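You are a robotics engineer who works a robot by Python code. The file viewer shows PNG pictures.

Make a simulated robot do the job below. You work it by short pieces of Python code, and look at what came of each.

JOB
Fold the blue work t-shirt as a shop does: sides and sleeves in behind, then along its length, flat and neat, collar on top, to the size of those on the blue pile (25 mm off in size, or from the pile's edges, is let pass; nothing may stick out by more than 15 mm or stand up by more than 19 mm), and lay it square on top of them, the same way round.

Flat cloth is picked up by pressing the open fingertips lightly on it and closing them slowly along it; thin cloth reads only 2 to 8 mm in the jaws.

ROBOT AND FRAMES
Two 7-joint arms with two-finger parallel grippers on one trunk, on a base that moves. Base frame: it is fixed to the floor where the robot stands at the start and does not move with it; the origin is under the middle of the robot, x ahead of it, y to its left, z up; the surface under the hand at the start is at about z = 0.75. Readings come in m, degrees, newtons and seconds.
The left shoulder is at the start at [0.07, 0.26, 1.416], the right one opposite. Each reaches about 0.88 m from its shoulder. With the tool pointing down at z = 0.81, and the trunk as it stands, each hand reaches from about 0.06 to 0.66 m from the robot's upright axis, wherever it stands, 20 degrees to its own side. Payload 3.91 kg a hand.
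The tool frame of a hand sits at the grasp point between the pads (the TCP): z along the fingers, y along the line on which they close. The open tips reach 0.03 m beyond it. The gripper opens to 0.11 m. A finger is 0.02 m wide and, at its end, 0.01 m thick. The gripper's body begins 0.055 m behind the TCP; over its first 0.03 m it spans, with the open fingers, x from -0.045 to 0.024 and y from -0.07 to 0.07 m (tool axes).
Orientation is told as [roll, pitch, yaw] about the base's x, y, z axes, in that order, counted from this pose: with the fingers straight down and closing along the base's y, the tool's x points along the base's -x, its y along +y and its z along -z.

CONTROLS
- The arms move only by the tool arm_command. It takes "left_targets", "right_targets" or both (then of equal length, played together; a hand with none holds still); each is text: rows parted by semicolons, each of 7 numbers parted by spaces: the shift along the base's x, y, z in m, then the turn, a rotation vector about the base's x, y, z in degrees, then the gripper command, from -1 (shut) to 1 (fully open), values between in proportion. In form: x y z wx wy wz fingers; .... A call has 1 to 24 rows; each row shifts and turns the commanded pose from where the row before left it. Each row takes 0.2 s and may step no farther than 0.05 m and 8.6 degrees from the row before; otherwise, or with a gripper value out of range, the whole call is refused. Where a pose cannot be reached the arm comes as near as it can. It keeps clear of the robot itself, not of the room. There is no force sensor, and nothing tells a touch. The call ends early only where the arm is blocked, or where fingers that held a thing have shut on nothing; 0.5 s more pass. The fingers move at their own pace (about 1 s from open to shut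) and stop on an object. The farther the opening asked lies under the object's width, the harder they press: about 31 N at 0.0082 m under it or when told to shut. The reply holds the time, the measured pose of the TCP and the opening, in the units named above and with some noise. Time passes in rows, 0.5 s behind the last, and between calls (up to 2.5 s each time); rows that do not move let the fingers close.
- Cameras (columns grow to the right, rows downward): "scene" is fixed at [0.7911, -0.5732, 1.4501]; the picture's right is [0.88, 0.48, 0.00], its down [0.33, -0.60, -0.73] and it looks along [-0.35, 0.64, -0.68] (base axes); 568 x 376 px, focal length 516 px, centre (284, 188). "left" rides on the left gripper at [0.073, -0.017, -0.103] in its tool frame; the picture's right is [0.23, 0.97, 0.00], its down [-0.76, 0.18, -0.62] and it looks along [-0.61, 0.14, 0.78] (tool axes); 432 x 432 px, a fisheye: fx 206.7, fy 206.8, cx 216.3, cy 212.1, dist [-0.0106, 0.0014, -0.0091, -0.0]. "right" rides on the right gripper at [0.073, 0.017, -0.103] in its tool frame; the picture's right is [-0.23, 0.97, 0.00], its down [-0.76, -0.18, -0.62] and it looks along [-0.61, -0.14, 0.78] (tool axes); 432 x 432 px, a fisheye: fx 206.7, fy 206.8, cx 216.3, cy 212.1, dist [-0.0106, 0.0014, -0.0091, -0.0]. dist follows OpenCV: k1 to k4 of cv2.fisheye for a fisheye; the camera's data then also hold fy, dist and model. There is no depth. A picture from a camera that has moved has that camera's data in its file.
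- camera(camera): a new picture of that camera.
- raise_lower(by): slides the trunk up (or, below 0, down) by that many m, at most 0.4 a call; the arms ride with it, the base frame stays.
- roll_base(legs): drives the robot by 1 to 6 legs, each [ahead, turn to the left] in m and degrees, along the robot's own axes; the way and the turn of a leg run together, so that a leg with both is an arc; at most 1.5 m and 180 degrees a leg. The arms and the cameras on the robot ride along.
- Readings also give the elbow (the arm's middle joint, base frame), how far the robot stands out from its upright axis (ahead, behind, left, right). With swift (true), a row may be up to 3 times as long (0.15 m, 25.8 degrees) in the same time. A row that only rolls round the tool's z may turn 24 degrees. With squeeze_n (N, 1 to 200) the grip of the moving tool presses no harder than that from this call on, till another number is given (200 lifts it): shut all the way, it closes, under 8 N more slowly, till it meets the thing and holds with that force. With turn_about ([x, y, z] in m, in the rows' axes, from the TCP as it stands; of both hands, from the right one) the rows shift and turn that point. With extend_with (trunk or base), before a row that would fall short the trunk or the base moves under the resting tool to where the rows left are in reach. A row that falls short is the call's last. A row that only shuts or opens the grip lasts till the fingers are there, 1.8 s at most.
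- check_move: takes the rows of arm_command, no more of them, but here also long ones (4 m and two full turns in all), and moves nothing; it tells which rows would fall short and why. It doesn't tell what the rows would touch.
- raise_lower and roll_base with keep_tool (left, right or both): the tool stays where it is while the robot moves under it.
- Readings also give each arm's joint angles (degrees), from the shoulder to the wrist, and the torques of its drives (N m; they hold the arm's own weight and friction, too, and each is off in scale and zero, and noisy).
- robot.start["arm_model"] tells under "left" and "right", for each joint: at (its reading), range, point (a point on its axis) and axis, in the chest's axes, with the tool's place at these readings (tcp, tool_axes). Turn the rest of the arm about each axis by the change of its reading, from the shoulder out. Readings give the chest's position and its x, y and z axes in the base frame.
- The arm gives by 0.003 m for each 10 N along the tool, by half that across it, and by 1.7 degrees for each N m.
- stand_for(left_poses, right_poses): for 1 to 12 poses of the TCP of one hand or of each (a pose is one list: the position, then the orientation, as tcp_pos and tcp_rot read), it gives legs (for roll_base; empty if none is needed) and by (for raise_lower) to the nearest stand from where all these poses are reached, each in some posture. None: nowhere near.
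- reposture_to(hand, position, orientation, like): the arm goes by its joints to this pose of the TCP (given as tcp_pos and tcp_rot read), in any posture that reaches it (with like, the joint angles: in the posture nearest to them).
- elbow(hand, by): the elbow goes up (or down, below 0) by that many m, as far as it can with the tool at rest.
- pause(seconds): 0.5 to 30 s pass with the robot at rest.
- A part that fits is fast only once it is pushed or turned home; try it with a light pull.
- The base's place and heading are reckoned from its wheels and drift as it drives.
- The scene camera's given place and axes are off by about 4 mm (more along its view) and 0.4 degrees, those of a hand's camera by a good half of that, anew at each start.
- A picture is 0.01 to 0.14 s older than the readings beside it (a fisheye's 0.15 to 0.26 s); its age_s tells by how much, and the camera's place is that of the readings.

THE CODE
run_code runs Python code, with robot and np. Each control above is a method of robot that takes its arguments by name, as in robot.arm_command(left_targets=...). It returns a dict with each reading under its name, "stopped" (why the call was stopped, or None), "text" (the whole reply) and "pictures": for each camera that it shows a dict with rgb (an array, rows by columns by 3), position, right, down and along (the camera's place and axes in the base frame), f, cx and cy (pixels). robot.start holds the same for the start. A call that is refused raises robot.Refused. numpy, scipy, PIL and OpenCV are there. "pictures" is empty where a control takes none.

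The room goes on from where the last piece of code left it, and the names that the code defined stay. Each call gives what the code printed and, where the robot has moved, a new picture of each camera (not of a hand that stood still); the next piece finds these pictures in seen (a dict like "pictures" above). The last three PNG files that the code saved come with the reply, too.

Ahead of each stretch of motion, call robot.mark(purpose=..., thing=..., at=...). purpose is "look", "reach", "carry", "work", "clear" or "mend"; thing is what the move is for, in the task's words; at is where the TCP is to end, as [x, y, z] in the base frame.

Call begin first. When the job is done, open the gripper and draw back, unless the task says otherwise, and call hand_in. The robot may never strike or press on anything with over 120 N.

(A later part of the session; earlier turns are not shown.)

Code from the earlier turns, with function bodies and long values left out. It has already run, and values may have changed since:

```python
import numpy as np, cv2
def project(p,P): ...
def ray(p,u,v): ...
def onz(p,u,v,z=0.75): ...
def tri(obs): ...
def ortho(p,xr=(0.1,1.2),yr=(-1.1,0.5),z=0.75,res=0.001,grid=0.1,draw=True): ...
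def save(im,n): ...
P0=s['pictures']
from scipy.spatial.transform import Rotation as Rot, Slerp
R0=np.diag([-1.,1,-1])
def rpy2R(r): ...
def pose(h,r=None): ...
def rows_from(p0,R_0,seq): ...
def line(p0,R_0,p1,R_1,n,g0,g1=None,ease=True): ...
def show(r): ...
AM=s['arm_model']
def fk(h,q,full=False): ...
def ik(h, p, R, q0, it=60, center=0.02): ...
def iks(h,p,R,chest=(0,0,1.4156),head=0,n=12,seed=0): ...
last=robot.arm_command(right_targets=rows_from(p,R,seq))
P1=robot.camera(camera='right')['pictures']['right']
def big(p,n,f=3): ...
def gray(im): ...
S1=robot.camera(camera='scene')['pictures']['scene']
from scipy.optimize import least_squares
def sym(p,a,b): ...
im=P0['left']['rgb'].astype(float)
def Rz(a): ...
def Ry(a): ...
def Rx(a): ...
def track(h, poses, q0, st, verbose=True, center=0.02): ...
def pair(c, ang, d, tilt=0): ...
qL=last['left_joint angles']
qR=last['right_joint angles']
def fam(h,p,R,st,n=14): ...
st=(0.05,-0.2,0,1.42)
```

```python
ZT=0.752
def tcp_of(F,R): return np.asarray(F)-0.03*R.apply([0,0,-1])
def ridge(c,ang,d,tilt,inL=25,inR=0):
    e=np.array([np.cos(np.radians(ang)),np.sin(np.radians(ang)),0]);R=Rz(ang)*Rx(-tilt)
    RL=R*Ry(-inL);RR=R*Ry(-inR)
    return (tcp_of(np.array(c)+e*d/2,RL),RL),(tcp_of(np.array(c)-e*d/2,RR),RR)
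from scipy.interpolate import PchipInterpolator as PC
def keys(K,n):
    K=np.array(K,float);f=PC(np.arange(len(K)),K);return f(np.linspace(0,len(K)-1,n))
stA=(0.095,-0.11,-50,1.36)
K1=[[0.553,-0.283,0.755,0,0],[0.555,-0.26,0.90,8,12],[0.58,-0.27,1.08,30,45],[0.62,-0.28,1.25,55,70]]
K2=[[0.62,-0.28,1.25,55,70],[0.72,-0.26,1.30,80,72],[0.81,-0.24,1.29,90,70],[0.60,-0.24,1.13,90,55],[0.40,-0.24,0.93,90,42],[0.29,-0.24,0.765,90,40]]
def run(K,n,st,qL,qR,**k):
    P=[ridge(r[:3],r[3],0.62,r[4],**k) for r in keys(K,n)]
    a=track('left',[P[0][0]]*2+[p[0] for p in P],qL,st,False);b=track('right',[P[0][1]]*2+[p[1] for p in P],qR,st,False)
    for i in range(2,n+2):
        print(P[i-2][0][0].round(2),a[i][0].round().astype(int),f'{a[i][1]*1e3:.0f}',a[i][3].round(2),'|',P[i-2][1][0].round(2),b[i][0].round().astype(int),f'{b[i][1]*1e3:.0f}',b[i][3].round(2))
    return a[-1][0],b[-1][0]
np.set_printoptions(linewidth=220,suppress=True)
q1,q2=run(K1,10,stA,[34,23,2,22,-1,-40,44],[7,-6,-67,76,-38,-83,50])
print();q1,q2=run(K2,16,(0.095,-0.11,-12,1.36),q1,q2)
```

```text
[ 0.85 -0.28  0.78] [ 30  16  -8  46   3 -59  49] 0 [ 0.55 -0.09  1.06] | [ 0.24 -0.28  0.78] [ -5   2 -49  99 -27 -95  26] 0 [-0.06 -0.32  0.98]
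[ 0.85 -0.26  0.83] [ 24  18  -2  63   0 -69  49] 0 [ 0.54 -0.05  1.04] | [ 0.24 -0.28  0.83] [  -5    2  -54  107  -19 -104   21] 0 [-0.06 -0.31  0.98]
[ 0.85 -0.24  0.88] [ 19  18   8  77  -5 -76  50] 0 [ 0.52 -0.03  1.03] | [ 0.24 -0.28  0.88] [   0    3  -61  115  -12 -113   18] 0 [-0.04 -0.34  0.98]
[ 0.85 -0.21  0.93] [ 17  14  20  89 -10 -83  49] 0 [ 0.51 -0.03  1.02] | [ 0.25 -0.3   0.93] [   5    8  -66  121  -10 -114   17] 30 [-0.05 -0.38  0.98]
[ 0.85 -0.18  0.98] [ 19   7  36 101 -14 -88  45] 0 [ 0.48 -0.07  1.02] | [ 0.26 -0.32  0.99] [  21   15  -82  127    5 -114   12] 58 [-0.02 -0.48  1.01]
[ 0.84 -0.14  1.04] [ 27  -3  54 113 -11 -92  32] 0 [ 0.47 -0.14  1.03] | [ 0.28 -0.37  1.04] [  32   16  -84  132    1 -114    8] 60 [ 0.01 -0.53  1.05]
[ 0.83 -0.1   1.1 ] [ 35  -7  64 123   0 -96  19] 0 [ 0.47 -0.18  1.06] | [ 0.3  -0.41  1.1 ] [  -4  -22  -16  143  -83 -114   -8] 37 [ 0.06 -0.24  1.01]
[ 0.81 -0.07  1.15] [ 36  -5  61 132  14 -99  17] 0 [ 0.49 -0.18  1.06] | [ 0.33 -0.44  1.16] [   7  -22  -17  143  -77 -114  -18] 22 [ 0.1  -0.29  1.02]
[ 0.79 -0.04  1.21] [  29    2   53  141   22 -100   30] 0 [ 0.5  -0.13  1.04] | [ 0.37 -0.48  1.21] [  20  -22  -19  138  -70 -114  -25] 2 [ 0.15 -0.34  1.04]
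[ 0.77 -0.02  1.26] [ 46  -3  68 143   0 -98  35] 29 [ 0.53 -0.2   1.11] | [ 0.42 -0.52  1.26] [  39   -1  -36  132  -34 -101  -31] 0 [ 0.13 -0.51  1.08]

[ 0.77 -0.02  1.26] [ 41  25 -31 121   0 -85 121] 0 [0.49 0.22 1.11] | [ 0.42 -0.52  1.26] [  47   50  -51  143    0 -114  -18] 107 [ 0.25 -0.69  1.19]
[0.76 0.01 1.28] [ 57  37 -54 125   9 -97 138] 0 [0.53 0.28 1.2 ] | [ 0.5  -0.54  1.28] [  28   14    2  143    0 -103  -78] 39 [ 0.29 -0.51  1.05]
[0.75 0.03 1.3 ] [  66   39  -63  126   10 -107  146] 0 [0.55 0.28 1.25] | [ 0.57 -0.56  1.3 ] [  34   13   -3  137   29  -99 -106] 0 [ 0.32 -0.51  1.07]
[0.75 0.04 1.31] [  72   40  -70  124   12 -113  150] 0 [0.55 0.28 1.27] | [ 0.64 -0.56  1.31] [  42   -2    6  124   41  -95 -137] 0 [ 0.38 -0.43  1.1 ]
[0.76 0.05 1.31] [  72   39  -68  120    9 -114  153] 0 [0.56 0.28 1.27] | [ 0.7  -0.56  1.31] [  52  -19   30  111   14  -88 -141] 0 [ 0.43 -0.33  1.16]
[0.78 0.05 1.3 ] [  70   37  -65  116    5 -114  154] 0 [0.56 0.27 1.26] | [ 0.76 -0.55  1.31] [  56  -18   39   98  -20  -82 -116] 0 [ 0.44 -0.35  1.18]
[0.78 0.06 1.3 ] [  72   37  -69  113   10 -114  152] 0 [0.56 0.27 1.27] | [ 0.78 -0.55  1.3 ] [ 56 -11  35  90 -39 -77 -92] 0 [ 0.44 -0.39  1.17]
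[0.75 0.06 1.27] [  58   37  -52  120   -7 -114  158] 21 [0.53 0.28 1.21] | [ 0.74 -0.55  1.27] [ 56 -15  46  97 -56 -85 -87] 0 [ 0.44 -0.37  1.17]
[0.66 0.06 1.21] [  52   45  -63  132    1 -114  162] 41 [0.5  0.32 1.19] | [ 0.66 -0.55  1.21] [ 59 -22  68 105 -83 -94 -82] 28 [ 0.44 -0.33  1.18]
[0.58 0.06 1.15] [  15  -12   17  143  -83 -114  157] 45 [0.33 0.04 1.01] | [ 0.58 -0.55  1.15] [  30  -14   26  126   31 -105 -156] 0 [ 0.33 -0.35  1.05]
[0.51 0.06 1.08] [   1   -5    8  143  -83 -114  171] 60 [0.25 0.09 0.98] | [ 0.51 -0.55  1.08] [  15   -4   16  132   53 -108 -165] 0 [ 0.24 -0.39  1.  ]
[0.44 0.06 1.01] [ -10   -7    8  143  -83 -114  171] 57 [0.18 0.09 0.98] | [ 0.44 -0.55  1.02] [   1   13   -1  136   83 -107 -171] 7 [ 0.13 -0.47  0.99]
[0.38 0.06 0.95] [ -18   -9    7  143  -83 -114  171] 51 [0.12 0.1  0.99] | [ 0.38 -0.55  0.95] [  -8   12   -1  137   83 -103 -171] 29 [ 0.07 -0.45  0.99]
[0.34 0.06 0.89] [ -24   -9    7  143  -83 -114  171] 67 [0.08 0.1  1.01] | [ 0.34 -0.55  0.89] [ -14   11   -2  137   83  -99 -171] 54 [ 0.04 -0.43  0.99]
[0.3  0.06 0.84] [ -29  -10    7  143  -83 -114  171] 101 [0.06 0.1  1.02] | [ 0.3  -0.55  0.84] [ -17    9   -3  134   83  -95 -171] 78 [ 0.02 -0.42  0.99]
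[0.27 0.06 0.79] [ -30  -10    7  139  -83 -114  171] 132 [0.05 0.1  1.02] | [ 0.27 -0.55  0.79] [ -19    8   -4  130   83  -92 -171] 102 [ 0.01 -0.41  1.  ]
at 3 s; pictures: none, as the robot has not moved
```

```python
# mirrored plan: right hand at the shoulder, left at the hem; ang = turn of the ridge from the start (0 .. -90)
def ridgeM(c,ang,d,tL,tR,inR=0,yL=0,yR=0,inL=0):
    e=Rz(ang).apply([1,0,0])   # left hand -> right hand
    RL=Rz(ang)*Rx(tL)*Ry(-inL)*Rz(yL);RR=Rz(ang)*Rx(tR)*Ry(-inR)*Rz(yR)
    return (tcp_of(np.array(c)-e*d/2,RL),RL),(tcp_of(np.array(c)+e*d/2,RR),RR)
print(ridgeM([0,0,0],-90,0.6,40,40)[0][1].apply([0,0,-1]))
def emu(pr,st):
    # pose in the room at stand st -> the same pose relative to the robot as it stands now
    x,y,hd=last['robot x, y, heading'];c=np.array(last['chest position']);H=Rz(hd)*Rz(st[2]).inv()
    return H.apply(pr[0]-np.array([st[0],st[1],st[3]]))+c,H*pr[1]
def chk(L=None,Rr=None):
    kw={}
    if L is not None: kw['left_targets']=rows_from(*pose('left'),[(p,R,1) for p,R in L])
    if Rr is not None: kw['right_targets']=rows_from(*pose('right'),[(p,R,1) for p,R in Rr])
    try: r=robot.check_move(**kw);return r
    except robot.Refused as e: return {'text':'REFUSED '+str(e)}
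def op1(yL,yR,zc=1.32,xr=0.08,yr=-0.29,h0=62,h1=5,T=None):
    T=T or [0,10,40,65,70,70,70,65,55,45,40]
    K=[([0.553,-0.012,0.88],0,h0,12),([0.553,-0.012,0.755],0,h0,12),([0.56,-0.04,0.90],-8,h0,12),([0.60,-0.06,1.08],-28,h0,10),([0.64,-0.08,1.22],-45,h0,5),
       ([0.64,-0.08,1.22],-45,(h0+h1)/2,5),([0.64,-0.08,1.22],-45,h1+15,5),([0.73,-0.13,1.29],-75,h1+15,0),([0.80,-0.155,1.28],-90,h1+15,0),([0.58,-0.155,1.12],-90,h1+15,0),([0.40,-0.155,0.94],-90,h1+15,0),([0.285,-0.155,0.765],-90,h1+15,0)]
    L=[];Rr=[]
    for (c,a,hd,i),t in zip(K,[0]+T):
        l,r=ridgeM(c,a,0.62,t,t,i,yL,yR);L.append(emu(l,(xr,yr,hd,zc)));Rr.append(emu(r,(xr,yr,hd,zc)))
    return L,Rr
for y in (0,180):
    L,Rr=op1(y,y)
    r=chk(L=L);print('L',y,r['text']);r=chk(Rr=Rr);print('R',y,r['text'])
print(r.keys())
```

```text
[ 0.64278761  0.         -0.76604444]
L 0 left hand would fall short: row 1, 2, 3, 4, 5, 6, 7, 8, 9, 10, 11, 12 (row 1: the arm would meet the robot's body; short by 0.334 m and 61.0 degrees; another posture of the arm reaches the last pose; with extend_with the robot looks for a place from which the rows are in reach)
R 0 right hand would fall short: row 4, 5, 6, 7, 8, 9, 10, 11, 12 (row 4: joint 5, 7 at its end (1 is at the shoulder); short by 0.044 m and 7.0 degrees; another posture of the arm reaches the last pose; with extend_with the robot looks for a place from which the rows are in reach)
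L 180 left hand would fall short: row 1, 2, 3, 4, 5, 6, 7, 8, 9, 10, 11, 12 (row 1: joint 6 at its end (1 is at the shoulder); short by 0.31 m and 108.0 degrees; another posture of the arm reaches the last pose; with extend_with the robot looks for a place from which the rows are in reach)
R 180 right hand would fall short: row 10, 11, 12 (row 10: joint 4, 5 at its end (1 is at the shoulder); short by 0.165 m and 6.0 degrees; another posture of the arm reaches the last pose; with extend_with the robot looks for a place from which the rows are in reach)
dict_keys(['stopped', 'text', 'right hand would fall short', 'pictures'])
at 3 s; pictures: scene
```

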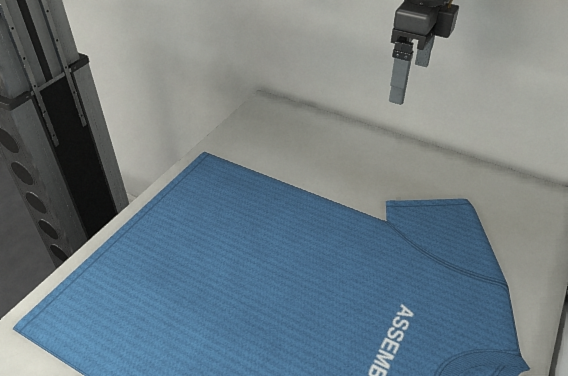

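```python
def fkv(h,Q):
    m=AM[h];Q=np.atleast_2d(Q);n=len(Q);Rm=np.tile(np.eye(3),(n,1,1));t=np.zeros((n,3));pts=[]
    for i in range(7):
        a=np.array(m['axis'][i]);a=a/np.linalg.norm(a);p=np.array(m['point'][i])
        pts.append(Rm@p+t)
        th=np.radians(Q[:,i]-m['at'][i])[:,None,None];K=np.array([[0,-a[2],a[1]],[a[2],0,-a[0]],[-a[1],a[0],0]])
        R=np.eye(3)+np.sin(th)*K+(1-np.cos(th))*(K@K)
        t=t+np.einsum('nij,nj->ni',Rm,p-R@p);Rm=Rm@R
    return Rm@np.array(m['tcp'])+t,Rm@np.array(m['tool_axes']).T,np.stack(pts,1)
def follow(h,poses,q0,st=None,center=0.0,sub=4):
    # incremental minimum-norm tracking (chest frame if st is None)
    q=np.array(q0,float);out=[]
    t,Rt=fk(h,q);pp,RR=t,Rot.from_matrix(Rt@R0)
    for k,(p,R) in enumerate(poses):
        if st is not None:
            S=st[k] if np.ndim(st)==2 else st
            H=Rz(S[2]);p=H.inv().apply(np.asarray(p)-[S[0],S[1],S[3]]);R=H.inv()*R
        n=max(1,int(max(np.linalg.norm(p-pp)/0.02,np.degrees((R*RR.inv()).magnitude())/4)))
        for a,b,_ in line(pp,RR,p,R,n,0,ease=False): q,e,an,pts=ik(h,a,b,q,it=4,center=0)
        pp,RR=p,R;out.append((q.copy(),e,an,pts))
    return out
o=follow('right',[(np.array([0.25,-0.62,1.08-1.416]),Rz(-20))],AM['right']['at']);print(o[0][0].round(),o[0][3][3]+[0,0,1.416], last['right_joint angles'])
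from scipy.sparse import lil_matrix
def segd(P,a,b):
    d=b-a;t=np.clip(((P-a)*d).sum(-1)/(d*d).sum(-1),0,1);return np.linalg.norm(P-a-t[...,None]*d,axis=-1)
def opt(h,F,Rb,lo3,hi3,ST,Q0,wsm=0.03,nfev=60,sing=True):
    # F fingertip points (room), Rb nominal orientation, lo3/hi3 allowed extra turn (xyz euler, in the nominal frame)
    N=len(F);F=np.array(F);ST=np.array(ST,float);lo,hi=np.array(AM[h]['range']).T
    H=Rot.from_euler('z',ST[:,2:3],degrees=True);C=ST[:,[0,1,3]];Rb=Rot.concatenate(Rb);lo3=np.array(lo3,float);hi3=np.array(hi3,float)
    def parts(x):
        Q=x.reshape(N,7);t,Rt,pts=fkv(h,Q);f=H.apply(t+0.03*Rt[:,:,2])+C
        Rw=H*Rot.from_matrix(Rt@R0);eu=(Rb.inv()*Rw).as_euler('XYZ',degrees=True)
        el=H.apply(pts[:,3])+C;return Q,f,Rw,eu,el,pts
    def res(x):
        Q,f,Rw,eu,el,pts=parts(x)
        mid=(lo3+hi3)/2
        r=[(f-F)*1000,np.maximum(0,eu-hi3)+np.maximum(0,lo3-eu)+0*eu,0.03*(eu-mid),0.25*np.maximum(0,22-np.minimum(Q-lo,hi-Q)),
           0.3*sing*np.maximum(0,np.abs(Q[:,5:6])-72),100*np.maximum(0,el[:,1:2]-0.24),100*np.maximum(0,0.92-el[:,2:3]),100*np.maximum(0,0.21-np.hypot(pts[:,3,0]+0.06,pts[:,3,1]))[:,None],
           wsm*np.vstack([np.zeros(7),np.diff(Q,axis=0)])*3]
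        return np.hstack(r).ravel()
    m=len(res(np.array(Q0,float).ravel()))//N;sp=lil_matrix((m*N,7*N))
    for k in range(N): sp[m*k:m*k+m,max(0,7*k-7):7*k+7]=1
    r=least_squares(res,np.array(Q0,float).ravel(),jac_sparsity=sp,max_nfev=nfev,x_scale=10,tr_options={'maxiter':300})
    Q,f,Rw,eu,el,pts=parts(r.x)
    return dict(cost=r.cost,Q=Q,err=np.linalg.norm(f-F,axis=1),R=Rw,eu=eu,el=el,F=F,ST=ST)
def pr(o):
    print('cost',round(o['cost'],1))
    for k in range(len(o['Q'])): print(o['F'][k].round(2),int(o['ST'][k,2]),o['Q'][k].round().astype(int),f"{o['err'][k]*1e3:.0f}",'turn',o['eu'][k].round().astype(int),'el',o['el'][k].round(2))
def plan1(h,yaw,q0,zc=1.33,xr=0.08,yr=-0.29,h0=62,h1=10,n=21):
    K=keys([[0.553,-0.012,0.755,0,h0, 0,0,0],[0.56,-0.04,0.90,-8,h0, 0,30,10],[0.60,-0.06,1.08,-28,h0, 0,60,25],[0.66,-0.09,1.24,-50,(h0+h1)/2, 0,75,25],[0.74,-0.13,1.29,-76,h1, 0,75,25],[0.80,-0.155,1.28,-90,h1, 0,75,20],
            [0.58,-0.155,1.12,-90,h1,0,75,15],[0.40,-0.155,0.94,-90,h1,15,70,10],[0.285,-0.155,0.765,-90,h1,30,45,3]],n)
    sg=1 if h=='right' else -1
    F=[r[:3]+sg*0.31*Rz(r[3]).apply([1,0,0]) for r in K];Rb=[Rz(r[3]) for r in K]
    i0=-12 if h=='right' else 0
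    lo3=[[r[5],i0-r[7]-(8 if h=='right' else 0),yaw-r[7]/3] for r in K];hi3=[[r[6],i0+r[7]+(8 if h=='right' else 0),yaw+r[7]/3] for r in K]
    return F,Rb,lo3,hi3,[(xr,yr,r[4],zc) for r in K]
def solve(h,yaw,seeds,plan=plan1,**k):
    F,Rb,lo3,hi3,ST=plan(h,0,None,**k);best=None
    if yaw: # hand turned half round: same solution with joint 7 shifted, so widen its range and read it afterwards
        pass
    for q0 in seeds:
        o=opt(h,F,Rb,lo3,hi3,ST,np.tile(q0,(len(F),1)))
        print(h,q0,round(o['cost'],1))
        if best is None or o['cost']<best['cost']: best=o
    return best
import time;t0=time.time()
keepL=AM['left']['range'][6];keepR=AM['right']['range'][6]
AM['left']['range'][6]=[-999,999];AM['right']['range'][6]=[-999,999]
oL=solve('left',0,[[40,30,-70,90,-50,-30,0],[10,10,-20,90,0,-60,0]]);pr(oL)
oR=solve('right',0,[[40,30,-70,90,-50,-30,100],[20,20,-20,70,0,-60,50]]);pr(oR)
AM['left']['range'][6]=keepL;AM['right']['range'][6]=keepR
print(time.time()-t0)
```

```text
[  88.  101. -104.  111.  -75.   -5.  119.] [ 0.0258953  -0.63695644  1.41019245] [88.8, 101.4, -104.6, 111.1, -74.9, -5.5, 118.7]
left [40, 30, -70, 90, -50, -30, 0] 222.8
left [10, 10, -20, 90, 0, -60, 0] 420.6
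cost 222.8
[ 0.24 -0.01  0.76] 62 [  64   -7 -119   89  -63  -26  125] 0 turn [0 0 0] el [0.1  0.15 1.15]
[ 0.24 -0.01  0.81] 62 [  71   -6 -119  101  -64  -26  131] 0 turn [ 0 -4 -1] el [0.1  0.17 1.19]
[ 0.25 -0.    0.87] 62 [  79   -4 -116  112  -64  -25  132] 0 turn [ 0 -8 -3] el [0.1  0.19 1.24]
[0.26 0.01 0.93] 62 [  86    2 -111  120  -63  -22  126] 0 turn [  0 -13  -4] el [0.08 0.22 1.29]
[0.29 0.05 1.01] 62 [  90    9 -102  124  -65  -24  111] 0 turn [  7 -22  -7] el [0.04 0.24 1.33]
[0.33 0.09 1.08] 62 [ 59  17 -84 135 -43 -87  46] 1 turn [ 61 -30   9] el [-0.04  0.21  1.14]
[0.37 0.11 1.15] 55 [ 52  21 -64 137 -43 -82  25] 1 turn [ 70 -27   8] el [-0.02  0.22  1.12]
[0.43 0.14 1.22] 42 [ 48  29 -41 141 -55 -73  20] 1 turn [ 79 -27   4] el [0.05 0.25 1.12]
[0.5  0.16 1.25] 29 [ 47  35 -20 137 -72 -55  15] 1 turn [ 79 -27  -8] el [0.12 0.28 1.14]
[0.59 0.17 1.28] 16 [ 42  41   0 128 -75 -39   7] 0 turn [ 77 -26  -6] el [0.21 0.28 1.14]
[0.67 0.17 1.29] 10 [ 45  42   2 117 -73 -38  -1] 0 turn [ 76 -18  -4] el [0.28 0.27 1.15]
[0.74 0.16 1.29] 10 [ 52  36  -6 102 -64 -42  -9] 0 turn [ 75 -10   1] el [0.32 0.24 1.16]
[0.79 0.16 1.28] 10 [ 56  29  -7  90 -59 -43 -17] 0 turn [74 -5  7] el [0.36 0.21 1.17]
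[0.78 0.16 1.27] 10 [ 52  28  -3  91 -58 -41 -22] 0 turn [75 -6  6] el [0.35 0.2  1.15]
[0.69 0.16 1.2 ] 10 [ 33  34   6 110 -63 -33 -25] 0 turn [ 75 -10  -4] el [0.26 0.22 1.09]
[0.58 0.16 1.12] 10 [  9  34  22 122 -62 -24 -28] 0 turn [ 74 -13  -5] el [0.14 0.21 1.03]
[0.5  0.16 1.05] 10 [-10  28  32 126 -60 -17 -34] 0 turn [ 72 -13  -1] el [0.04 0.16 1.  ]
[0.43 0.16 0.98] 10 [-23  23  36 126 -58 -14 -39] 0 turn [ 66 -11   2] el [-0.03  0.12  1.01]
[0.37 0.16 0.9 ] 10 [-31  22  35 124 -58 -19 -44] 0 turn [55 -9  1] el [-0.08  0.11  1.02]
[0.32 0.16 0.83] 10 [-34  20  32 120 -56 -27 -49] 0 turn [43 -6  0] el [-0.09  0.09  1.03]
[0.28 0.16 0.77] 10 [-34  18  28 113 -54 -36 -55] 0 turn [32 -3  1] el [-0.09  0.08  1.02]
right [40, 30, -70, 90, -50, -30, 100] 341.6
right [20, 20, -20, 70, 0, -60, 50] 165.3
cost 165.3
[ 0.86 -0.01  0.76] 62 [ 37  16  11  38  16 -61  29] 0 turn [  0 -20   0] el [ 0.55 -0.19  1.06]
[ 0.86 -0.04  0.81] 62 [ 27  14  20  64  17 -71  26] 0 turn [  8 -22  -1] el [ 0.52 -0.23  1.02]
[ 0.87 -0.07  0.87] 62 [ 21  10  30  84  18 -74  25] 0 turn [ 18 -28  -3] el [ 0.49 -0.25  0.99]
[ 0.87 -0.1   0.93] 62 [ 18   7  36 100  20 -75  27] 0 turn [ 28 -33  -4] el [ 0.46 -0.26  0.98]
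[ 0.87 -0.15  1.01] 62 [ 15   6  38 113  25 -73  32] 0 turn [ 40 -40  -3] el [ 0.45 -0.27  0.98]
[ 0.87 -0.21  1.08] 62 [ 14   8  40 123  30 -72  37] 0 turn [ 53 -43  -1] el [ 0.46 -0.29  0.97]
[ 0.87 -0.26  1.15] 55 [ 18   8  35 128  33 -73  42] 0 turn [ 67 -40   1] el [ 0.47 -0.31  0.99]
[ 0.86 -0.3   1.22] 42 [ 28   7  22 127  32 -77  47] 0 turn [ 75 -31   1] el [ 0.49 -0.35  1.01]
[ 0.85 -0.35  1.25] 29 [ 34   6  10 124  30 -80  52] 0 turn [ 76 -21   3] el [ 0.5  -0.4   1.04]
[ 0.83 -0.4   1.28] 16 [ 40   1   0 118  28 -81  57] 0 turn [ 76 -12   5] el [ 0.48 -0.45  1.06]
[ 0.81 -0.43  1.29] 10 [ 42   0  -5 117  27 -82  61] 0 turn [76 -4  6] el [ 0.47 -0.48  1.07]
[ 0.81 -0.45  1.29] 10 [ 41   2  -5 119  26 -83  64] 0 turn [76  2  6] el [ 0.46 -0.5   1.06]
[ 0.8  -0.46  1.28] 10 [ 40   4  -5 121  25 -83  67] 0 turn [76  6  6] el [ 0.46 -0.51  1.06]
[ 0.78 -0.46  1.27] 10 [ 36   5  -6 124  25 -83  69] 0 turn [77  7  6] el [ 0.44 -0.52  1.04]
[ 0.69 -0.46  1.2 ] 10 [ 17   6  -8 141  27 -81  69] 0 turn [77 10  6] el [ 0.34 -0.54  0.98]
[ 0.58 -0.46  1.12] 10 [ -9   3 -13 152  30 -64  65] 0 turn [76 10  4] el [ 0.17 -0.55  0.95]
[ 0.5  -0.46  1.05] 10 [-31  -3 -26 150  41 -33  61] 0 turn [75  0 -4] el [ 0.02 -0.53  0.99]
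[ 0.43 -0.46  0.98] 10 [-41  -4 -37 138  54  -6  61] 0 turn [ 72 -13  -4] el [-0.04 -0.53  1.03]
[ 0.37 -0.46  0.9 ] 10 [-45  -1 -41 126  60   2  66] 0 turn [ 67 -16   2] el [-0.06 -0.55  1.05]
[ 0.32 -0.46  0.83] 10 [-47  -1 -40 120  63  -5  71] 0 turn [ 54 -15   1] el [-0.07 -0.55  1.05]
[ 0.29 -0.46  0.77] 10 [-46  -1 -38 111  63 -13  76] 0 turn [ 43 -15   1] el [-0.06 -0.55  1.05]
3.4408071041107178
at 3 s; pictures: none, as the robot has not moved
```

```python
def plan1(h,yaw,q0,n=25,i0R=-22):
    # c(3), ang, xr, yr, heading, trunk, tilt lo, tilt hi, slack
    K=keys([[0.553,-0.012,0.755,0, 0.08,-0.24,62,1.38, 0,0,0],
            [0.56,-0.04,0.88,-8, 0.08,-0.24,62,1.38, 0,35,8],
            [0.60,-0.05,1.04,-28, 0.08,-0.24,62,1.38, 0,65,20],
            [0.65,-0.08,1.20,-45, 0.08,-0.24,62,1.425, 0,80,25],
            [0.65,-0.08,1.20,-45, 0.04,-0.285,35,1.425, 0,80,25],
            [0.65,-0.08,1.20,-45, -0.02,-0.305,8,1.425, 0,80,25],
            [0.74,-0.13,1.29,-76, -0.02,-0.305,8,1.425, 0,80,20],
            [0.80,-0.155,1.28,-90, -0.02,-0.305,8,1.425, 0,80,15],
            [0.58,-0.155,1.12,-90, -0.02,-0.305,8,1.425, 0,75,12],
            [0.40,-0.155,0.94,-90, -0.02,-0.305,8,1.425, 15,65,8],
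            [0.285,-0.155,0.765,-90, -0.02,-0.305,8,1.425, 35,42,3]],n)
    sg=1 if h=='right' else -1
    F=[r[:3]+sg*0.31*Rz(r[3]).apply([1,0,0]) for r in K];Rb=[Rz(r[3]) for r in K]
    i0=i0R if h=='right' else 0
    lo3=[[r[8],i0-r[10],yaw-r[10]/3] for r in K];hi3=[[r[9],i0+r[10],yaw+r[10]/3] for r in K]
    return F,Rb,lo3,hi3,[tuple(r[4:8]) for r in K]
def free7(f):
    AM['left']['range'][6]=[-999,999];AM['right']['range'][6]=[-999,999]
    try: return f()
    finally: AM['left']['range'][6]=keepL;AM['right']['range'][6]=keepR
def solve(h,seeds,plan,sing=False,**k):
    F,Rb,lo3,hi3,ST=plan(h,0,None,**k);res=[]
    for q0 in seeds:
        o=opt(h,F,Rb,lo3,hi3,ST,np.tile(q0,(len(F),1)),sing=sing,nfev=120);res.append(o);print(h,q0,round(o['cost'],1))
    return sorted(res,key=lambda o:o['cost'])
OL=free7(lambda:solve('left',[[40,30,-70,90,-50,-30,0],[10,10,-20,90,0,-60,0],[20,20,-50,100,-20,-80,0]],plan1,n=21));pr(OL[0])
OR=free7(lambda:solve('right',[[40,30,-70,90,-50,-30,100],[20,20,-20,70,0,-60,50]],plan1,n=21));pr(OR[0])
```

```text
left [40, 30, -70, 90, -50, -30, 0] 124.2
left [10, 10, -20, 90, 0, -60, 0] 72.8
left [20, 20, -50, 100, -20, -80, 0] 72.8
cost 72.8
[ 0.24 -0.01  0.76] 62 [  2  -3 -55  87  -3 -90  -4] 0 turn [0 0 0] el [-0.06 -0.05  1.  ]
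[ 0.25 -0.01  0.81] 62 [  3   0 -59 100  -3 -97  -3] 0 turn [ 4 -4 -1] el [-0.08 -0.04  1.  ]
[0.25 0.   0.88] 62 [   7    3  -63  112   -5 -103   -5] 0 turn [10 -9 -3] el [-0.08 -0.01  1.01]
[0.28 0.05 0.96] 62 [  15    5  -65  122  -10 -103  -10] 0 turn [ 23 -15  -4] el [-0.07  0.05  1.02]
[0.33 0.1  1.04] 62 [ 23   6 -62 126 -12 -96 -17] 0 turn [ 39 -20   2] el [-0.05  0.09  1.04]
[0.39 0.13 1.14] 62 [ 31   1 -58 123 -13 -92 -22] 0 turn [ 51 -17   8] el [0.   0.12 1.09]
[0.43 0.14 1.2 ] 62 [ 35  -2 -56 118 -13 -86 -27] 0 turn [ 58 -15   8] el [0.03 0.13 1.13]
[0.43 0.14 1.2 ] 51 [ 32   3 -48 123 -11 -90 -31] 0 turn [ 57 -15   8] el [0.04 0.13 1.12]
[0.43 0.14 1.2 ] 35 [ 28  16 -35 131  -9 -94 -33] 0 turn [ 57 -15   5] el [0.06 0.15 1.11]
[0.43 0.14 1.2 ] 18 [ 19  31 -23 139  -5 -96 -35] 0 turn [ 58 -15  -1] el [0.06 0.19 1.12]
[0.43 0.14 1.2 ] 8 [ 11  40 -15 142  -3 -97 -36] 0 turn [ 58 -13  -8] el [0.07 0.21 1.14]
[0.52 0.16 1.25] 8 [ 25  36 -16 128  -4 -92 -41] 0 turn [64 -2 -1] el [0.14 0.2  1.16]
[0.67 0.17 1.29] 8 [ 42  29 -20 102  -6 -73 -45] 0 turn [69  9  6] el [0.23 0.17 1.19]
[0.75 0.16 1.29] 8 [ 51  24 -23  81  -8 -58 -49] 0 turn [71 13  6] el [0.28 0.14 1.23]
[0.8  0.16 1.28] 8 [ 55  21 -25  68  -7 -45 -51] 0 turn [73 13  5] el [0.3  0.13 1.24]
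[0.71 0.16 1.22] 8 [ 38  30 -24  89  -7 -43 -48] 0 turn [75 10  1] el [0.21 0.17 1.18]
[0.58 0.16 1.12] 8 [ 15  42 -22 108  -6 -42 -46] 0 turn [70  6 -4] el [0.08 0.22 1.16]
[0.48 0.16 1.03] 8 [ -1  48 -21 113  -4 -40 -43] 0 turn [60  5 -3] el [-0.    0.24  1.17]
[0.4  0.16 0.94] 8 [-12  50 -22 111  -2 -36 -43] 0 turn [50  3 -3] el [-0.05  0.24  1.17]
[0.34 0.16 0.85] 8 [-16  48 -25 103  -2 -31 -44] 0 turn [42  2 -2] el [-0.07  0.23  1.17]
[0.28 0.16 0.77] 8 [-16  43 -28  90  -1 -26 -45] 0 turn [35  3  1] el [-0.08  0.2   1.14]
right [40, 30, -70, 90, -50, -30, 100] 63.9
right [20, 20, -20, 70, 0, -60, 50] 128.7
cost 63.9
[ 0.86 -0.01  0.76] 62 [  55   32 -107   26  -37   -6  158] 0 turn [  1 -23   0] el [ 0.62 -0.14  1.18]
[ 0.86 -0.04  0.81] 62 [  62   46 -103   49  -46  -12  162] 0 turn [  0 -18   0] el [ 0.68 -0.2   1.24]
[ 0.87 -0.08  0.88] 62 [ 66  60 -98  67 -51 -13 167] 0 turn [  5 -14   0] el [ 0.71 -0.28  1.29]
[ 0.87 -0.14  0.96] 62 [ 69  76 -91  81 -55  -8 172] 0 turn [11 -8  2] el [ 0.71 -0.37  1.34]
[ 0.87 -0.2   1.04] 62 [ 72  91 -85  92 -59  -5 176] 0 turn [18 -4  5] el [ 0.69 -0.46  1.38]
[ 0.87 -0.26  1.14] 62 [ 75 105 -79 101 -62  -2 180] 0 turn [24 -2  8] el [ 0.64 -0.53  1.43]
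[ 0.87 -0.3   1.2 ] 62 [ 76 112 -76 104 -62   0 183] 0 turn [28  0  8] el [ 0.61 -0.57  1.46]
[ 0.87 -0.3   1.2 ] 51 [ 78  96 -76 101 -57  -4 182] 0 turn [35  2  8] el [ 0.61 -0.61  1.44]
[ 0.87 -0.3   1.2 ] 35 [ 78  68 -77  91 -45 -11 180] 0 turn [47  0  5] el [ 0.58 -0.64  1.4 ]
[ 0.87 -0.3   1.2 ] 18 [ 77  38 -79  73 -30 -21 177] 0 turn [58 -9 -3] el [ 0.51 -0.62  1.36]
[ 0.87 -0.3   1.2 ] 8 [ 76  15 -81  55 -16 -30 175] 0 turn [ 64 -23  -8] el [ 0.45 -0.57  1.34]
[ 0.85 -0.36  1.25] 8 [ 76  25 -80  73 -16 -45 176] 0 turn [ 68 -20  -2] el [ 0.45 -0.64  1.35]
[ 0.81 -0.43  1.29] 8 [ 76  34 -78  89 -14 -60 178] 0 turn [ 75 -11   2] el [ 0.43 -0.69  1.35]
[ 0.8  -0.46  1.29] 8 [ 74  35 -78  92 -10 -69 179] 0 turn [76 -9  1] el [ 0.43 -0.7   1.34]
[ 0.8  -0.46  1.28] 8 [ 73  34 -79  91  -6 -75 180] 0 turn [ 76 -10  -3] el [ 0.43 -0.69  1.34]
[ 0.71 -0.46  1.22] 8 [ 67  38 -82 106  -1 -87 182] 0 turn [ 71 -11  -4] el [ 0.41 -0.72  1.31]
[ 0.58 -0.46  1.12] 8 [ 58  41 -88 123   2 -99 184] 0 turn [ 59 -10  -4] el [ 0.37 -0.74  1.26]
[ 0.48 -0.46  1.03] 8 [  49   39  -95  127    6 -105  187] 0 turn [ 47 -11  -3] el [ 0.35 -0.73  1.22]
[ 0.4  -0.46  0.94] 8 [  41   35 -102  122    9 -105  190] 0 turn [ 37 -13  -3] el [ 0.32 -0.72  1.17]
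[ 0.34 -0.46  0.85] 8 [  36   30 -110  111   10 -101  197] 0 turn [ 32 -16  -2] el [ 0.3  -0.69  1.14]
[ 0.29 -0.46  0.77] 8 [  31   20 -122   93   12  -96  207] 0 turn [ 35 -19   1] el [ 0.27 -0.63  1.1 ]
at 3 s; pictures: none, as the robot has not moved
```

```python
pr(OR[1])
def sched1(n=21,yawR=0):
    # c(3), ang, xr, yr, heading, trunk, tiltL, inL, tiltR, inR
    K=keys([[0.553,-0.012,0.755,0, 0.08,-0.24,62,1.38, 0,0,0,23],
            [0.56,-0.04,0.88,-8, 0.08,-0.24,62,1.38, 12,8,12,27],
            [0.60,-0.05,1.04,-28, 0.08,-0.24,62,1.38, 40,15,38,32],
            [0.65,-0.08,1.20,-45, 0.08,-0.24,62,1.425, 60,12,62,30],
            [0.65,-0.08,1.20,-45, 0.04,-0.285,35,1.425, 60,12,62,30],
            [0.65,-0.08,1.20,-45, -0.02,-0.305,8,1.425, 60,12,62,30],
            [0.74,-0.13,1.29,-76, -0.02,-0.305,8,1.425, 72,0,74,20],
            [0.80,-0.155,1.28,-90, -0.02,-0.305,8,1.425, 75,-5,76,14],
            [0.58,-0.155,1.12,-90, -0.02,-0.305,8,1.425, 68,-3,68,14],
            [0.40,-0.155,0.94,-90, -0.02,-0.305,8,1.425, 52,0,52,17],
            [0.285,-0.155,0.765,-90, -0.02,-0.305,8,1.425, 38,0,38,20]],n)
    P=[ridgeM(r[:3],r[3],0.62,r[8],r[10],r[11],0,yawR,r[9]) for r in K]
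    return [p[0] for p in P],[p[1] for p in P],K[:,4:8]
def sim(h,poses,ST,q0):
    ST=np.array(ST,float)
    if ST.ndim==1: ST=np.tile(ST,(len(poses),1))
    o=follow(h,poses,q0,ST);lo,hi=np.array(AM[h]['range']).T
    for k,(q,e,a,pts) in enumerate(o):
        H=Rz(ST[k,2]);c=ST[k,[0,1,3]]
        print(h[0],poses[k][0].round(2),int(ST[k,2]),q.round().astype(int),f'err {e*1e3:.0f} margin {min((q-lo).min(),(hi-q).min()):.0f}','el',(H.apply(pts[3])+c).round(2),'rel',pts[3].round(2))
    return o
L,Rr,ST=sched1()
o=sim('left',L,ST,OL[0]['Q'][0]);print()
o=sim('right',Rr,ST,OR[1]['Q'][0]);print()
L,Rr,ST=sched1(yawR=180)
o=sim('right',Rr,ST,OR[0]['Q'][0]-[0,0,0,0,0,0,180])
```

```text
143] 0 turn [ 62 -13   2] el [ 0.39 -0.69  1.25]
[ 0.58 -0.46  1.12] 8 [  50   39  -78  123   18 -100  152] 0 turn [52 -9  4] el [ 0.36 -0.73  1.23]
[ 0.48 -0.46  1.03] 8 [  45   38  -90  127   24 -106  158] 0 turn [ 40 -11   3] el [ 0.34 -0.73  1.2 ]
[ 0.4  -0.46  0.94] 8 [  39   35 -100  122   33 -105  158] 0 turn [ 29 -13   3] el [ 0.31 -0.71  1.17]
[ 0.34 -0.46  0.85] 8 [  32   30 -108  111   48 -100  152] 0 turn [ 22 -15   2] el [ 0.28 -0.69  1.13]
[ 0.29 -0.46  0.77] 8 [ -6  12 -74  84  84 -52 102] 1 turn [ 35 -16  -1] el [ 0.06 -0.61  1.05]
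l [ 0.24 -0.01  0.78] 62 [  2  -3 -54  87  -3 -90  -5] err 0 margin 20 el [-0.06 -0.05  1.  ] rel [ 0.1   0.22 -0.38]
l [ 0.24 -0.02  0.84] 62 [  4   1 -61 100  -3 -97  -1] err 0 margin 18 el [-0.08 -0.03  1.  ] rel [ 0.11  0.24 -0.38]
l [ 0.25 -0.    0.91] 62 [  10    4  -67  112   -5 -103    1] err 0 margin 12 el [-0.08  0.01  1.01] rel [ 0.14  0.26 -0.37]
l [0.27 0.04 0.98] 62 [  19    5  -70  121  -11 -106   -1] err 0 margin 9 el [-0.06  0.06  1.02] rel [ 0.2   0.27 -0.36]
l [0.31 0.08 1.06] 62 [  28    5  -67  125  -15 -102  -10] err 0 margin 13 el [-0.03  0.11  1.05] rel [ 0.26  0.27 -0.33]
l [0.37 0.11 1.16] 62 [ 37   2 -64 122 -18 -95 -18] err 0 margin 20 el [0.01 0.15 1.11] rel [ 0.31  0.24 -0.3 ]
l [0.41 0.13 1.21] 62 [ 44   1 -65 118 -20 -88 -17] err 0 margin 24 el [0.03 0.17 1.16] rel [ 0.34  0.24 -0.26]
l [0.41 0.13 1.21] 51 [ 43   9 -60 122 -19 -91 -17] err 0 margin 22 el [0.04 0.19 1.16] rel [ 0.34  0.29 -0.27]
l [0.41 0.13 1.21] 35 [ 37  25 -50 131 -14 -95 -18] err 0 margin 13 el [0.06 0.21 1.16] rel [ 0.3   0.4  -0.27]
l [0.41 0.13 1.21] 18 [ 29  41 -41 138  -6 -98 -15] err 0 margin 6 el [0.07 0.25 1.18] rel [ 0.24  0.5  -0.25]
l [0.41 0.13 1.21] 8 [ 21  54 -35 142   0 -98 -13] err 0 margin 2 el [0.08 0.27 1.21] rel [ 0.18  0.56 -0.21]
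l [0.5  0.15 1.26] 8 [ 24  37 -24 129  33 -86 -72] err 0 margin 15 el [0.13 0.2  1.15] rel [ 0.22  0.48 -0.27]
l [0.64 0.16 1.3 ] 8 [  44  -13   30  103    3  -69 -123] err 0 margin 10 el [ 0.3  -0.07  1.17] rel [ 0.35  0.19 -0.25]
l [0.73 0.16 1.3 ] 8 [  53  -12   37   81   -7  -57 -123] err 0 margin 11 el [ 0.33 -0.05  1.22] rel [ 0.38  0.2  -0.21]
l [0.77 0.15 1.29] 8 [  57   -9   38   67   -9  -49 -124] err 0 margin 14 el [ 0.35 -0.03  1.24] rel [ 0.4   0.22 -0.18]
l [0.69 0.15 1.23] 8 [  47  -15   47   87  -23  -59 -121] err 0 margin 8 el [ 0.31 -0.07  1.19] rel [ 0.35  0.19 -0.24]
l [0.55 0.15 1.13] 8 [  41  -20   75  102  -70  -66 -102] err 0 margin 3 el [ 0.27 -0.1   1.15] rel [ 0.32  0.16 -0.27]
l [0.46 0.15 1.05] 8 [ 20 -11  66 107 -82 -55 -78] err 0 margin 2 el [ 0.16 -0.06  1.08] rel [ 0.21  0.22 -0.35]
l [0.38 0.16 0.96] 8 [ 10 -10  68 103 -82 -52 -83] err 0 margin 2 el [ 0.1  -0.06  1.06] rel [ 0.15  0.22 -0.37]
l [0.31 0.16 0.87] 8 [   4  -11   71   95  -72  -51 -100] err 0 margin 12 el [ 0.06 -0.08  1.05] rel [ 0.11  0.21 -0.38]
l [0.27 0.16 0.79] 8 [   0  -11   70   82  -56  -48 -118] err 0 margin 12 el [ 0.03 -0.08  1.05] rel [ 0.08  0.22 -0.38]

r [ 0.85 -0.01  0.78] 62 [ 29  20   6  38   4 -54  45] err 0 margin 36 el [ 0.56 -0.19  1.09] rel [ 0.27 -0.39 -0.29]
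r [ 0.85 -0.05  0.84] 62 [ 18  20  15  64   2 -67  45] err 0 margin 43 el [ 0.53 -0.25  1.05] rel [ 0.21 -0.4  -0.33]
r [ 0.85 -0.09  0.91] 62 [ 12  17  28  84  -1 -74  45] err 0 margin 40 el [ 0.5  -0.27  1.04] rel [ 0.17 -0.39 -0.34]
r [ 0.85 -0.14  0.98] 62 [ 11  11  45 101  -5 -78  44] err 0 margin 34 el [ 0.47 -0.26  1.02] rel [ 0.16 -0.35 -0.36]
r [ 0.85 -0.2   1.06] 62 [ 21   3  67 115 -10 -82  39] err 0 margin 26 el [ 0.45 -0.19  1.03] rel [ 0.22 -0.31 -0.35]
r [ 0.85 -0.27  1.16] 62 [ 56   3 101 125 -15 -88  10] err 0 margin 19 el [ 0.53 -0.05  1.19] rel [ 0.38 -0.31 -0.22]
r [ 0.84 -0.3   1.21] 62 [ 74  11 112 129 -10 -92 -11] err 0 margin 15 el [ 0.6  -0.04  1.31] rel [ 0.42 -0.36 -0.11]
r [ 0.84 -0.3   1.21] 51 [ 56  -8  89 124 -12 -79  18] err 0 margin 15 el [ 0.49 -0.1   1.21] rel [ 0.38 -0.24 -0.21]
r [ 0.84 -0.3   1.21] 35 [ 38 -13  38 107  23 -63  24] err 0 margin 10 el [ 0.41 -0.26  1.15] rel [ 0.32 -0.19 -0.28]
r [ 0.84 -0.3   1.21] 18 [ 47 -22  27  79  21 -47  28] err 0 margin 1 el [ 0.38 -0.32  1.2 ] rel [ 0.35 -0.13 -0.22]
r [ 0.84 -0.3   1.21] 8 [ 54 -22  16  54  17 -37  43] err 0 margin 1 el [ 0.37 -0.38  1.24] rel [ 0.38 -0.13 -0.18]
r [ 0.82 -0.37  1.26] 8 [ 50 -22  13  70  25 -41  43] err 0 margin 1 el [ 0.35 -0.38  1.22] rel [ 0.36 -0.13 -0.2 ]
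r [ 0.79 -0.43  1.3 ] 8 [ 47 -22   9  84  38 -40  41] err 0 margin 1 el [ 0.34 -0.38  1.21] rel [ 0.35 -0.12 -0.22]
r [ 0.78 -0.45  1.29] 8 [ 46 -22   8  86  43 -37  41] err 0 margin 1 el [ 0.34 -0.38  1.2 ] rel [ 0.34 -0.12 -0.23]
r [ 0.77 -0.46  1.29] 8 [ 45 -22   8  86  43 -34  42] err 0 margin 1 el [ 0.33 -0.38  1.2 ] rel [ 0.34 -0.12 -0.23]
r [ 0.69 -0.46  1.23] 8 [ 29 -22  -1 103  51 -38  38] err 0 margin 1 el [ 0.26 -0.39  1.13] rel [ 0.27 -0.12 -0.29]
r [ 0.55 -0.46  1.13] 8 [  5 -22 -12 120  54 -35  37] err 0 margin 1 el [ 0.12 -0.4   1.08] rel [ 0.13 -0.11 -0.35]
r [ 0.46 -0.46  1.05] 8 [-13 -21 -17 122  52 -29  43] err 0 margin 2 el [ 0.02 -0.42  1.08] rel [ 0.02 -0.12 -0.35]
r [ 0.38 -0.46  0.96] 8 [-24 -19 -19 116  51 -23  51] err 0 margin 4 el [-0.05 -0.44  1.09] rel [-0.05 -0.13 -0.33]
r [ 0.32 -0.46  0.87] 8 [-29 -18 -18 104  49 -18  62] err 0 margin 5 el [-0.08 -0.45  1.1 ] rel [-0.08 -0.14 -0.33]
r [ 0.27 -0.45  0.79] 8 [-28 -18 -15  88  47 -13  71] err 0 margin 5 el [-0.07 -0.45  1.1 ] rel [-0.07 -0.14 -0.33]

r [ 0.85 -0.01  0.78] 62 [  55   31 -107   25  -37   -6  -22] err 0 margin 23 el [ 0.62 -0.14  1.18] rel [ 0.34 -0.43 -0.2 ]
r [ 0.85 -0.05  0.84] 62 [  60   50 -104   60  -39  -22  -14] err 0 margin 43 el [ 0.69 -0.23  1.24] rel [ 0.3  -0.53 -0.14]
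r [ 0.85 -0.09  0.91] 62 [  63   65 -101   81  -38  -32   -6] err 0 margin 46 el [ 0.71 -0.31  1.29] rel [ 0.24 -0.59 -0.09]
r [ 0.85 -0.14  0.98] 62 [ 64  80 -99 100 -33 -42   2] err 0 margin 44 el [ 0.71 -0.4   1.33] rel [ 0.15 -0.63 -0.05]
r [ 0.85 -0.2   1.06] 62 [ 65  94 -98 115 -25 -51   9] err 0 margin 29 el [ 0.68 -0.48  1.38] rel [ 0.07 -0.64 -0.  ]
r [ 0.85 -0.27  1.16] 62 [  64  109 -102  125   -1  -56    4] err 0 margin 19 el [ 0.63 -0.55  1.44] rel [-0.02 -0.63  0.03]
r [ 0.84 -0.3   1.21] 62 [  67  115 -111  129   22  -57   -9] err 0 margin 15 el [ 0.6  -0.58  1.47] rel [-0.06 -0.62  0.04]
r [ 0.84 -0.3   1.21] 51 [ 70  97 -98 124  -3 -63   5] err 0 margin 20 el [ 0.6  -0.61  1.43] rel [ 0.05 -0.64  0.  ]
r [ 0.84 -0.3   1.21] 35 [ 77  64 -91 106 -24 -61  12] err 0 margin 38 el [ 0.59 -0.62  1.38] rel [ 0.26 -0.59 -0.04]
r [ 0.84 -0.3   1.21] 18 [ 80  33 -92  79 -20 -49   4] err 0 margin 55 el [ 0.52 -0.6   1.37] rel [ 0.4  -0.44 -0.06]
r [ 0.84 -0.3   1.21] 8 [ 81  12 -93  54 -17 -36  -2] err 0 margin 35 el [ 0.46 -0.55  1.36] rel [ 0.44 -0.31 -0.06]
r [ 0.82 -0.37  1.26] 8 [ 82  22 -89  71 -20 -51   5] err 0 margin 45 el [ 0.46 -0.62  1.37] rel [ 0.43 -0.37 -0.05]
r [ 0.79 -0.43  1.3 ] 8 [ 81  30 -83  86 -23 -69  12] err 0 margin 46 el [ 0.44 -0.67  1.37] rel [ 0.41 -0.42 -0.05]
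r [ 0.78 -0.45  1.29] 8 [ 79  31 -82  88 -23 -76  14] err 0 margin 39 el [ 0.44 -0.67  1.37] rel [ 0.4  -0.43 -0.06]
r [ 0.77 -0.46  1.29] 8 [ 79  31 -83  89 -22 -79  16] err 0 margin 36 el [ 0.44 -0.68  1.36] rel [ 0.4  -0.43 -0.06]
r [ 0.69 -0.46  1.23] 8 [ 70  35 -83 105 -22 -91  19] err 0 margin 24 el [ 0.42 -0.7   1.32] rel [ 0.38 -0.45 -0.11]
r [ 0.55 -0.46  1.13] 8 [  61   36  -93  121  -22 -107   29] err 0 margin 8 el [ 0.39 -0.71  1.27] rel [ 0.35 -0.46 -0.16]
r [ 0.46 -0.46  1.05] 8 [  59   32 -113  123   -9 -114   35] err 2 margin 1 el [ 0.39 -0.69  1.24] rel [ 0.35 -0.43 -0.18]
r [ 0.38 -0.46  0.96] 8 [  52   26 -123  117    0 -114   38] err 3 margin 1 el [ 0.37 -0.65  1.19] rel [ 0.34 -0.4  -0.23]
r [ 0.32 -0.46  0.87] 8 [  42   21 -125  106    2 -109   39] err 0 margin 6 el [ 0.33 -0.64  1.14] rel [ 0.3  -0.37 -0.28]
r [ 0.27 -0.45  0.79] 8 [  31   18 -122   91    4  -99   37] err 0 margin 16 el [ 0.27 -0.62  1.1 ] rel [ 0.25 -0.35 -0.32]
at 3 s; pictures: none, as the robot has not moved
```

```python
def fkj(h,Q):
    m=AM[h];n=len(Q);Rm=np.tile(np.eye(3),(n,1,1));t=np.zeros((n,3));pts=[];axs=[]
    for i in range(7):
        a=np.array(m['axis'][i]);a=a/np.linalg.norm(a);p=np.array(m['point'][i])
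        pts.append(Rm@p+t);axs.append(Rm@a)
        th=np.radians(Q[:,i]-m['at'][i])[:,None,None];K=np.array([[0,-a[2],a[1]],[a[2],0,-a[0]],[-a[1],a[0],0]])
        R=np.eye(3)+np.sin(th)*K+(1-np.cos(th))*(K@K)
        t=t+np.einsum('nij,nj->ni',Rm,p-R@p);Rm=Rm@R
    return Rm@np.array(m['tcp'])+t,Rm@np.array(m['tool_axes']).T,np.stack(pts,1),np.stack(axs,1)
def bfollow(h,P,RM,Q0,it=2):
    # P (T,B,3), RM (T,B,3,3) tool axes, chest frame; no joint limits (they are scored afterwards)
    Q=np.array(Q0,float);oq=[];oe=[];op=[]
    for k in range(len(P)):
        for _ in range(it if k else 12):
            t,Rt,pts,axs=fkj(h,Q);E=RM[k]@Rt.transpose(0,2,1)
            w=0.5*np.stack([E[:,2,1]-E[:,1,2],E[:,0,2]-E[:,2,0],E[:,1,0]-E[:,0,1]],1)
            e=np.hstack([P[k]-t,0.3*w]);J=np.concatenate([np.cross(axs,t[:,None]-pts),0.3*axs],2).transpose(0,2,1)
            dq=np.degrees(np.einsum('bij,bi->bj',J,np.linalg.solve(J@J.transpose(0,2,1)+1e-4*np.eye(6),e[...,None])[...,0]))
            Q=Q+dq*np.minimum(1,20/np.abs(dq).max(1,keepdims=True).clip(1e-9))
        oq.append(Q);oe.append(np.linalg.norm(e,axis=1));op.append(pts)
    return np.array(oq),np.array(oe),np.array(op)
def toch(P,RM,ST):
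    H=Rot.from_euler('z',-ST[:,2:3],degrees=True).as_matrix()
    return np.einsum('tij,tbj->tbi',H,P-ST[:,None,[0,1,3]]),np.einsum('tij,tbjk->tbik',H,RM)
def score(h,Q,E,pts,ST,mg=18):
    lo,hi=np.array(AM[h]['range']).T
    H=Rot.from_euler('z',ST[:,2:3],degrees=True).as_matrix();el=np.einsum('tij,tbj->tbi',H,pts[:,:,3])+ST[:,None,[0,1,3]]
    c=(np.maximum(0,mg-np.minimum(Q-lo,hi-Q))**2).sum(2)+(np.maximum(0,E-0.003)*2000)**2
    c+=(300*np.maximum(0,el[...,1]-0.25))**2+(300*np.maximum(0,0.93-el[...,2]))**2+(300*np.maximum(0,0.23-np.hypot(pts[:,:,3,0]+0.08,pts[:,:,3,1])))**2
    c+=(200*np.maximum(0,0.22-np.linalg.norm(el-[0.79,-0.573,1.45],axis=-1)))**2+(300*np.maximum(0,0.18-np.hypot(el[...,0]+0.02,el[...,1]+1.0)))**2
    return c.mean(0)+0.3*(np.diff(Q,axis=0)**2).sum(2).mean(0),el
def cem(h,Fk,angk,STk,x0,sd,lo_,hi_,yaw,q0,n=80,B=120,iters=25,sq=12,wdev=0.01,tie=(),seed=0):
    # x: per key [tilt, in-plane]; Fk fingertip keys
    rng=np.random.default_rng(seed);nk=len(Fk);F=keys(Fk,n);ang=keys(np.array(angk)[:,None],n)[:,0];ST=keys(STk,n);ts=np.linspace(0,nk-1,n)
    mu=np.array(x0,float);sg=np.array(sd,float);mq=np.array(q0,float);sgq=np.ones(7)*sq;best=(1e18,)
    for i in range(iters):
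        X=np.clip(mu+sg*rng.standard_normal((B,nk,2)),lo_,hi_);Q0=mq+sgq*rng.standard_normal((B,7))
        if i: X[0]=best[1];Q0[0]=best[2]
        for a,b in tie: X[:,b]=X[:,a]
        Y=PC(np.arange(nk),X,axis=1)(ts).transpose(1,0,2)
        eu=np.stack([np.broadcast_to(ang[:,None],Y.shape[:2]),Y[...,0],-Y[...,1]],-1)
        RM=(Rot.from_euler('ZXY',eu.reshape(-1,3),degrees=True)*Rz(yaw)).as_matrix().reshape(n,B,3,3)@R0
        P=F[:,None]-0.03*RM[...,2]
        Q,E,pts=bfollow(h,*toch(P,RM,ST),Q0);c,el=score(h,Q,E,pts,ST)
        c=c+wdev*((X-np.array(x0))**2).sum(2).mean(1)+0.01*(np.diff(X,axis=1)**2).sum(2).mean(1)
        o=np.argsort(c)[:B//7];j=o[0]
        if c[j]<best[0]: best=(c[j],X[j].copy(),Q[0,j].copy(),Q[:,j].copy(),el[:,j].copy(),E[:,j].copy())
        mu=X[o].mean(0);sg=0.6*X[o].std(0)+0.45*sg;mq=Q[0,o].mean(0);sgq=0.6*Q[0,o].std(0)+0.4*sgq
    print(h,'cost',round(best[0],1));lo,hi=np.array(AM[h]['range']).T
    for k in range(nk):
        j=int(round(k*(n-1)/(nk-1)));q=best[3][j]
        print(np.round(Fk[k],2),int(STk[k][2]),best[1][k].round().astype(int),q.round().astype(int),'m',int(min((q-lo).min(),(hi-q).min())),'e',int(best[5][j]*1e3),'el',best[4][j].round(2))
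    return best
KK=np.array([[0.553,-0.012,0.755,0, 0.08,-0.24,60,1.38],
            [0.565,-0.035,0.88,-10, 0.08,-0.24,60,1.38],
            [0.61,-0.05,1.04,-32, 0.08,-0.24,60,1.38],
            [0.68,-0.09,1.18,-56, 0.08,-0.24,60,1.38],
            [0.68,-0.09,1.225,-56, 0.08,-0.24,60,1.425],
            [0.68,-0.09,1.225,-56, 0.04,-0.283,34,1.425],
            [0.68,-0.09,1.225,-56, -0.02,-0.303,8,1.425],
            [0.75,-0.13,1.29,-79, -0.02,-0.303,8,1.425],
            [0.80,-0.155,1.28,-90, -0.02,-0.303,8,1.425],
            [0.58,-0.155,1.12,-90, -0.02,-0.303,8,1.425],
            [0.40,-0.155,0.94,-90, -0.02,-0.303,8,1.425],
            [0.285,-0.155,0.765,-90, -0.02,-0.303,8,1.425]])
def Fs(KK,sg,d=0.62): return [r[:3]+sg*d/2*Rz(r[3]).apply([1,0,0]) for r in KK]
nk=len(KK);t0=time.time()
def bounds(i0,sl,tlo,thi): return np.c_[tlo,i0-np.array(sl)],np.c_[thi,i0+np.array(sl)]
sl=[0,8,18,22,22,22,22,20,15,12,8,3];tlo=[0]*10+[15,36];thi=[0,35,65,80,80,80,80,80,80,75,65,42]
bL=cem('left',Fs(KK,-1),KK[:,3],KK[:,4:],np.c_[[0,12,40,60,60,60,60,72,72,62,48,38],np.zeros(nk)],np.ones((nk,2))*8,*bounds(0,sl,tlo,thi),0,[2,-3,-55,87,-3,-90,-4],tie=[(3,4),(3,5),(3,6)])
bR=cem('right',Fs(KK,1),KK[:,3],KK[:,4:],np.c_[[0,8,25,50,50,50,50,68,68,55,40,38],np.ones(nk)*20],np.ones((nk,2))*8,*bounds(20,sl,tlo,thi),180,[55,32,-107,26,-37,-6,-22],tie=[(3,4),(3,5),(3,6)])
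print(time.time()-t0)
```

```text
left cost 15.6
[ 0.24 -0.01  0.76] 60 [0 0] [  1  -2 -54  88   0 -91  -6] m 21 e 0 el [-0.07 -0.04  1.  ]
[0.26 0.02 0.88] 60 [13  8] [  10    5  -65  111   -3 -102   -2] m 12 e 0 el [-0.08  0.02  1.01]
[0.35 0.11 1.04] 60 [43 18] [ 27   9 -65 124 -13 -93 -14] m 20 e 1 el [-0.05  0.13  1.05]
[0.51 0.17 1.18] 60 [61  2] [ 49  -6 -61 103 -17 -83 -27] m 17 e 0 el [0.09 0.17 1.15]
[0.51 0.17 1.23] 60 [61  2] [ 50  -5 -62 103 -17 -82 -27] m 17 e 0 el [0.09 0.18 1.19]
[0.51 0.17 1.23] 34 [61  2] [ 41  17 -42 118 -15 -91 -30] m 24 e 1 el [0.12 0.19 1.16]
[0.51 0.17 1.23] 8 [61  2] [ 23  36 -16 129  -3 -94 -40] m 15 e 0 el [0.13 0.2  1.15]
[0.69 0.17 1.29] 8 [72 -8] [ 41  28 -17  98 -10 -65 -51] m 45 e 0 el [0.23 0.17 1.19]
[0.8  0.16 1.28] 8 [75 -9] [ 54  21 -20  68 -12 -41 -57] m 44 e 0 el [0.3  0.13 1.24]
[0.58 0.16 1.12] 8 [69 -7] [ 11  36 -12 109 -12 -44 -48] m 35 e 1 el [0.07 0.19 1.13]
[0.4  0.16 0.94] 8 [53 -3] [-17  41 -10 110  -8 -33 -49] m 34 e 0 el [-0.08  0.2   1.14]
[0.28 0.16 0.76] 8 [37 -2] [-21  36 -16  89  -7 -23 -55] m 45 e 0 el [-0.1   0.17  1.12]
right cost 41.8
[ 0.86 -0.01  0.76] 60 [ 0 20] [  56   22 -137   13  -30   18   -2] m 9 e 0 el [ 0.59 -0.13  1.16]
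[ 0.87 -0.09  0.88] 60 [ 0 12] [  74   52 -114   58  -52   -3   -8] m 32 e 0 el [ 0.7  -0.24  1.3 ]
[ 0.87 -0.21  1.04] 60 [31 19] [  85   93 -107  107  -43  -30   10] m 36 e 1 el [ 0.67 -0.49  1.37]
[ 0.85 -0.35  1.18] 60 [55 11] [ 89 128 -95 127 -35 -33  14] m 16 e 0 el [ 0.51 -0.65  1.38]
[ 0.85 -0.35  1.23] 60 [55 11] [ 90 127 -96 127 -34 -33  13] m 17 e 0 el [ 0.51 -0.65  1.42]
[ 0.85 -0.35  1.23] 34 [55 11] [ 89  72 -93 108 -42 -39  24] m 36 e 3 el [ 0.56 -0.67  1.42]
[ 0.85 -0.35  1.23] 8 [55 11] [ 89  21 -93  59 -34 -20   9] m 43 e 0 el [ 0.46 -0.6   1.41]
[ 0.81 -0.43  1.29] 8 [75  3] [ 86  38 -94  91 -16 -50  14] m 53 e 1 el [ 0.43 -0.71  1.4 ]
[ 0.8  -0.46  1.28] 8 [80  8] [ 85  35 -98  92  -7 -72  14] m 43 e 0 el [ 0.43 -0.7   1.39]
[ 0.58 -0.46  1.12] 8 [63  8] [ 63  41 -97 125  -8 -99  18] m 16 e 1 el [ 0.38 -0.74  1.28]
[ 0.4  -0.46  0.94] 8 [38 12] [  41   36 -102  123    1 -103   15] m 11 e 1 el [ 0.32 -0.72  1.18]
[ 0.29 -0.46  0.76] 8 [36 17] [  32   20 -121   94   -2  -96   41] m 19 e 1 el [ 0.28 -0.63  1.11]
4.91542649269104
at 3 s; pictures: none, as the robot has not moved
```

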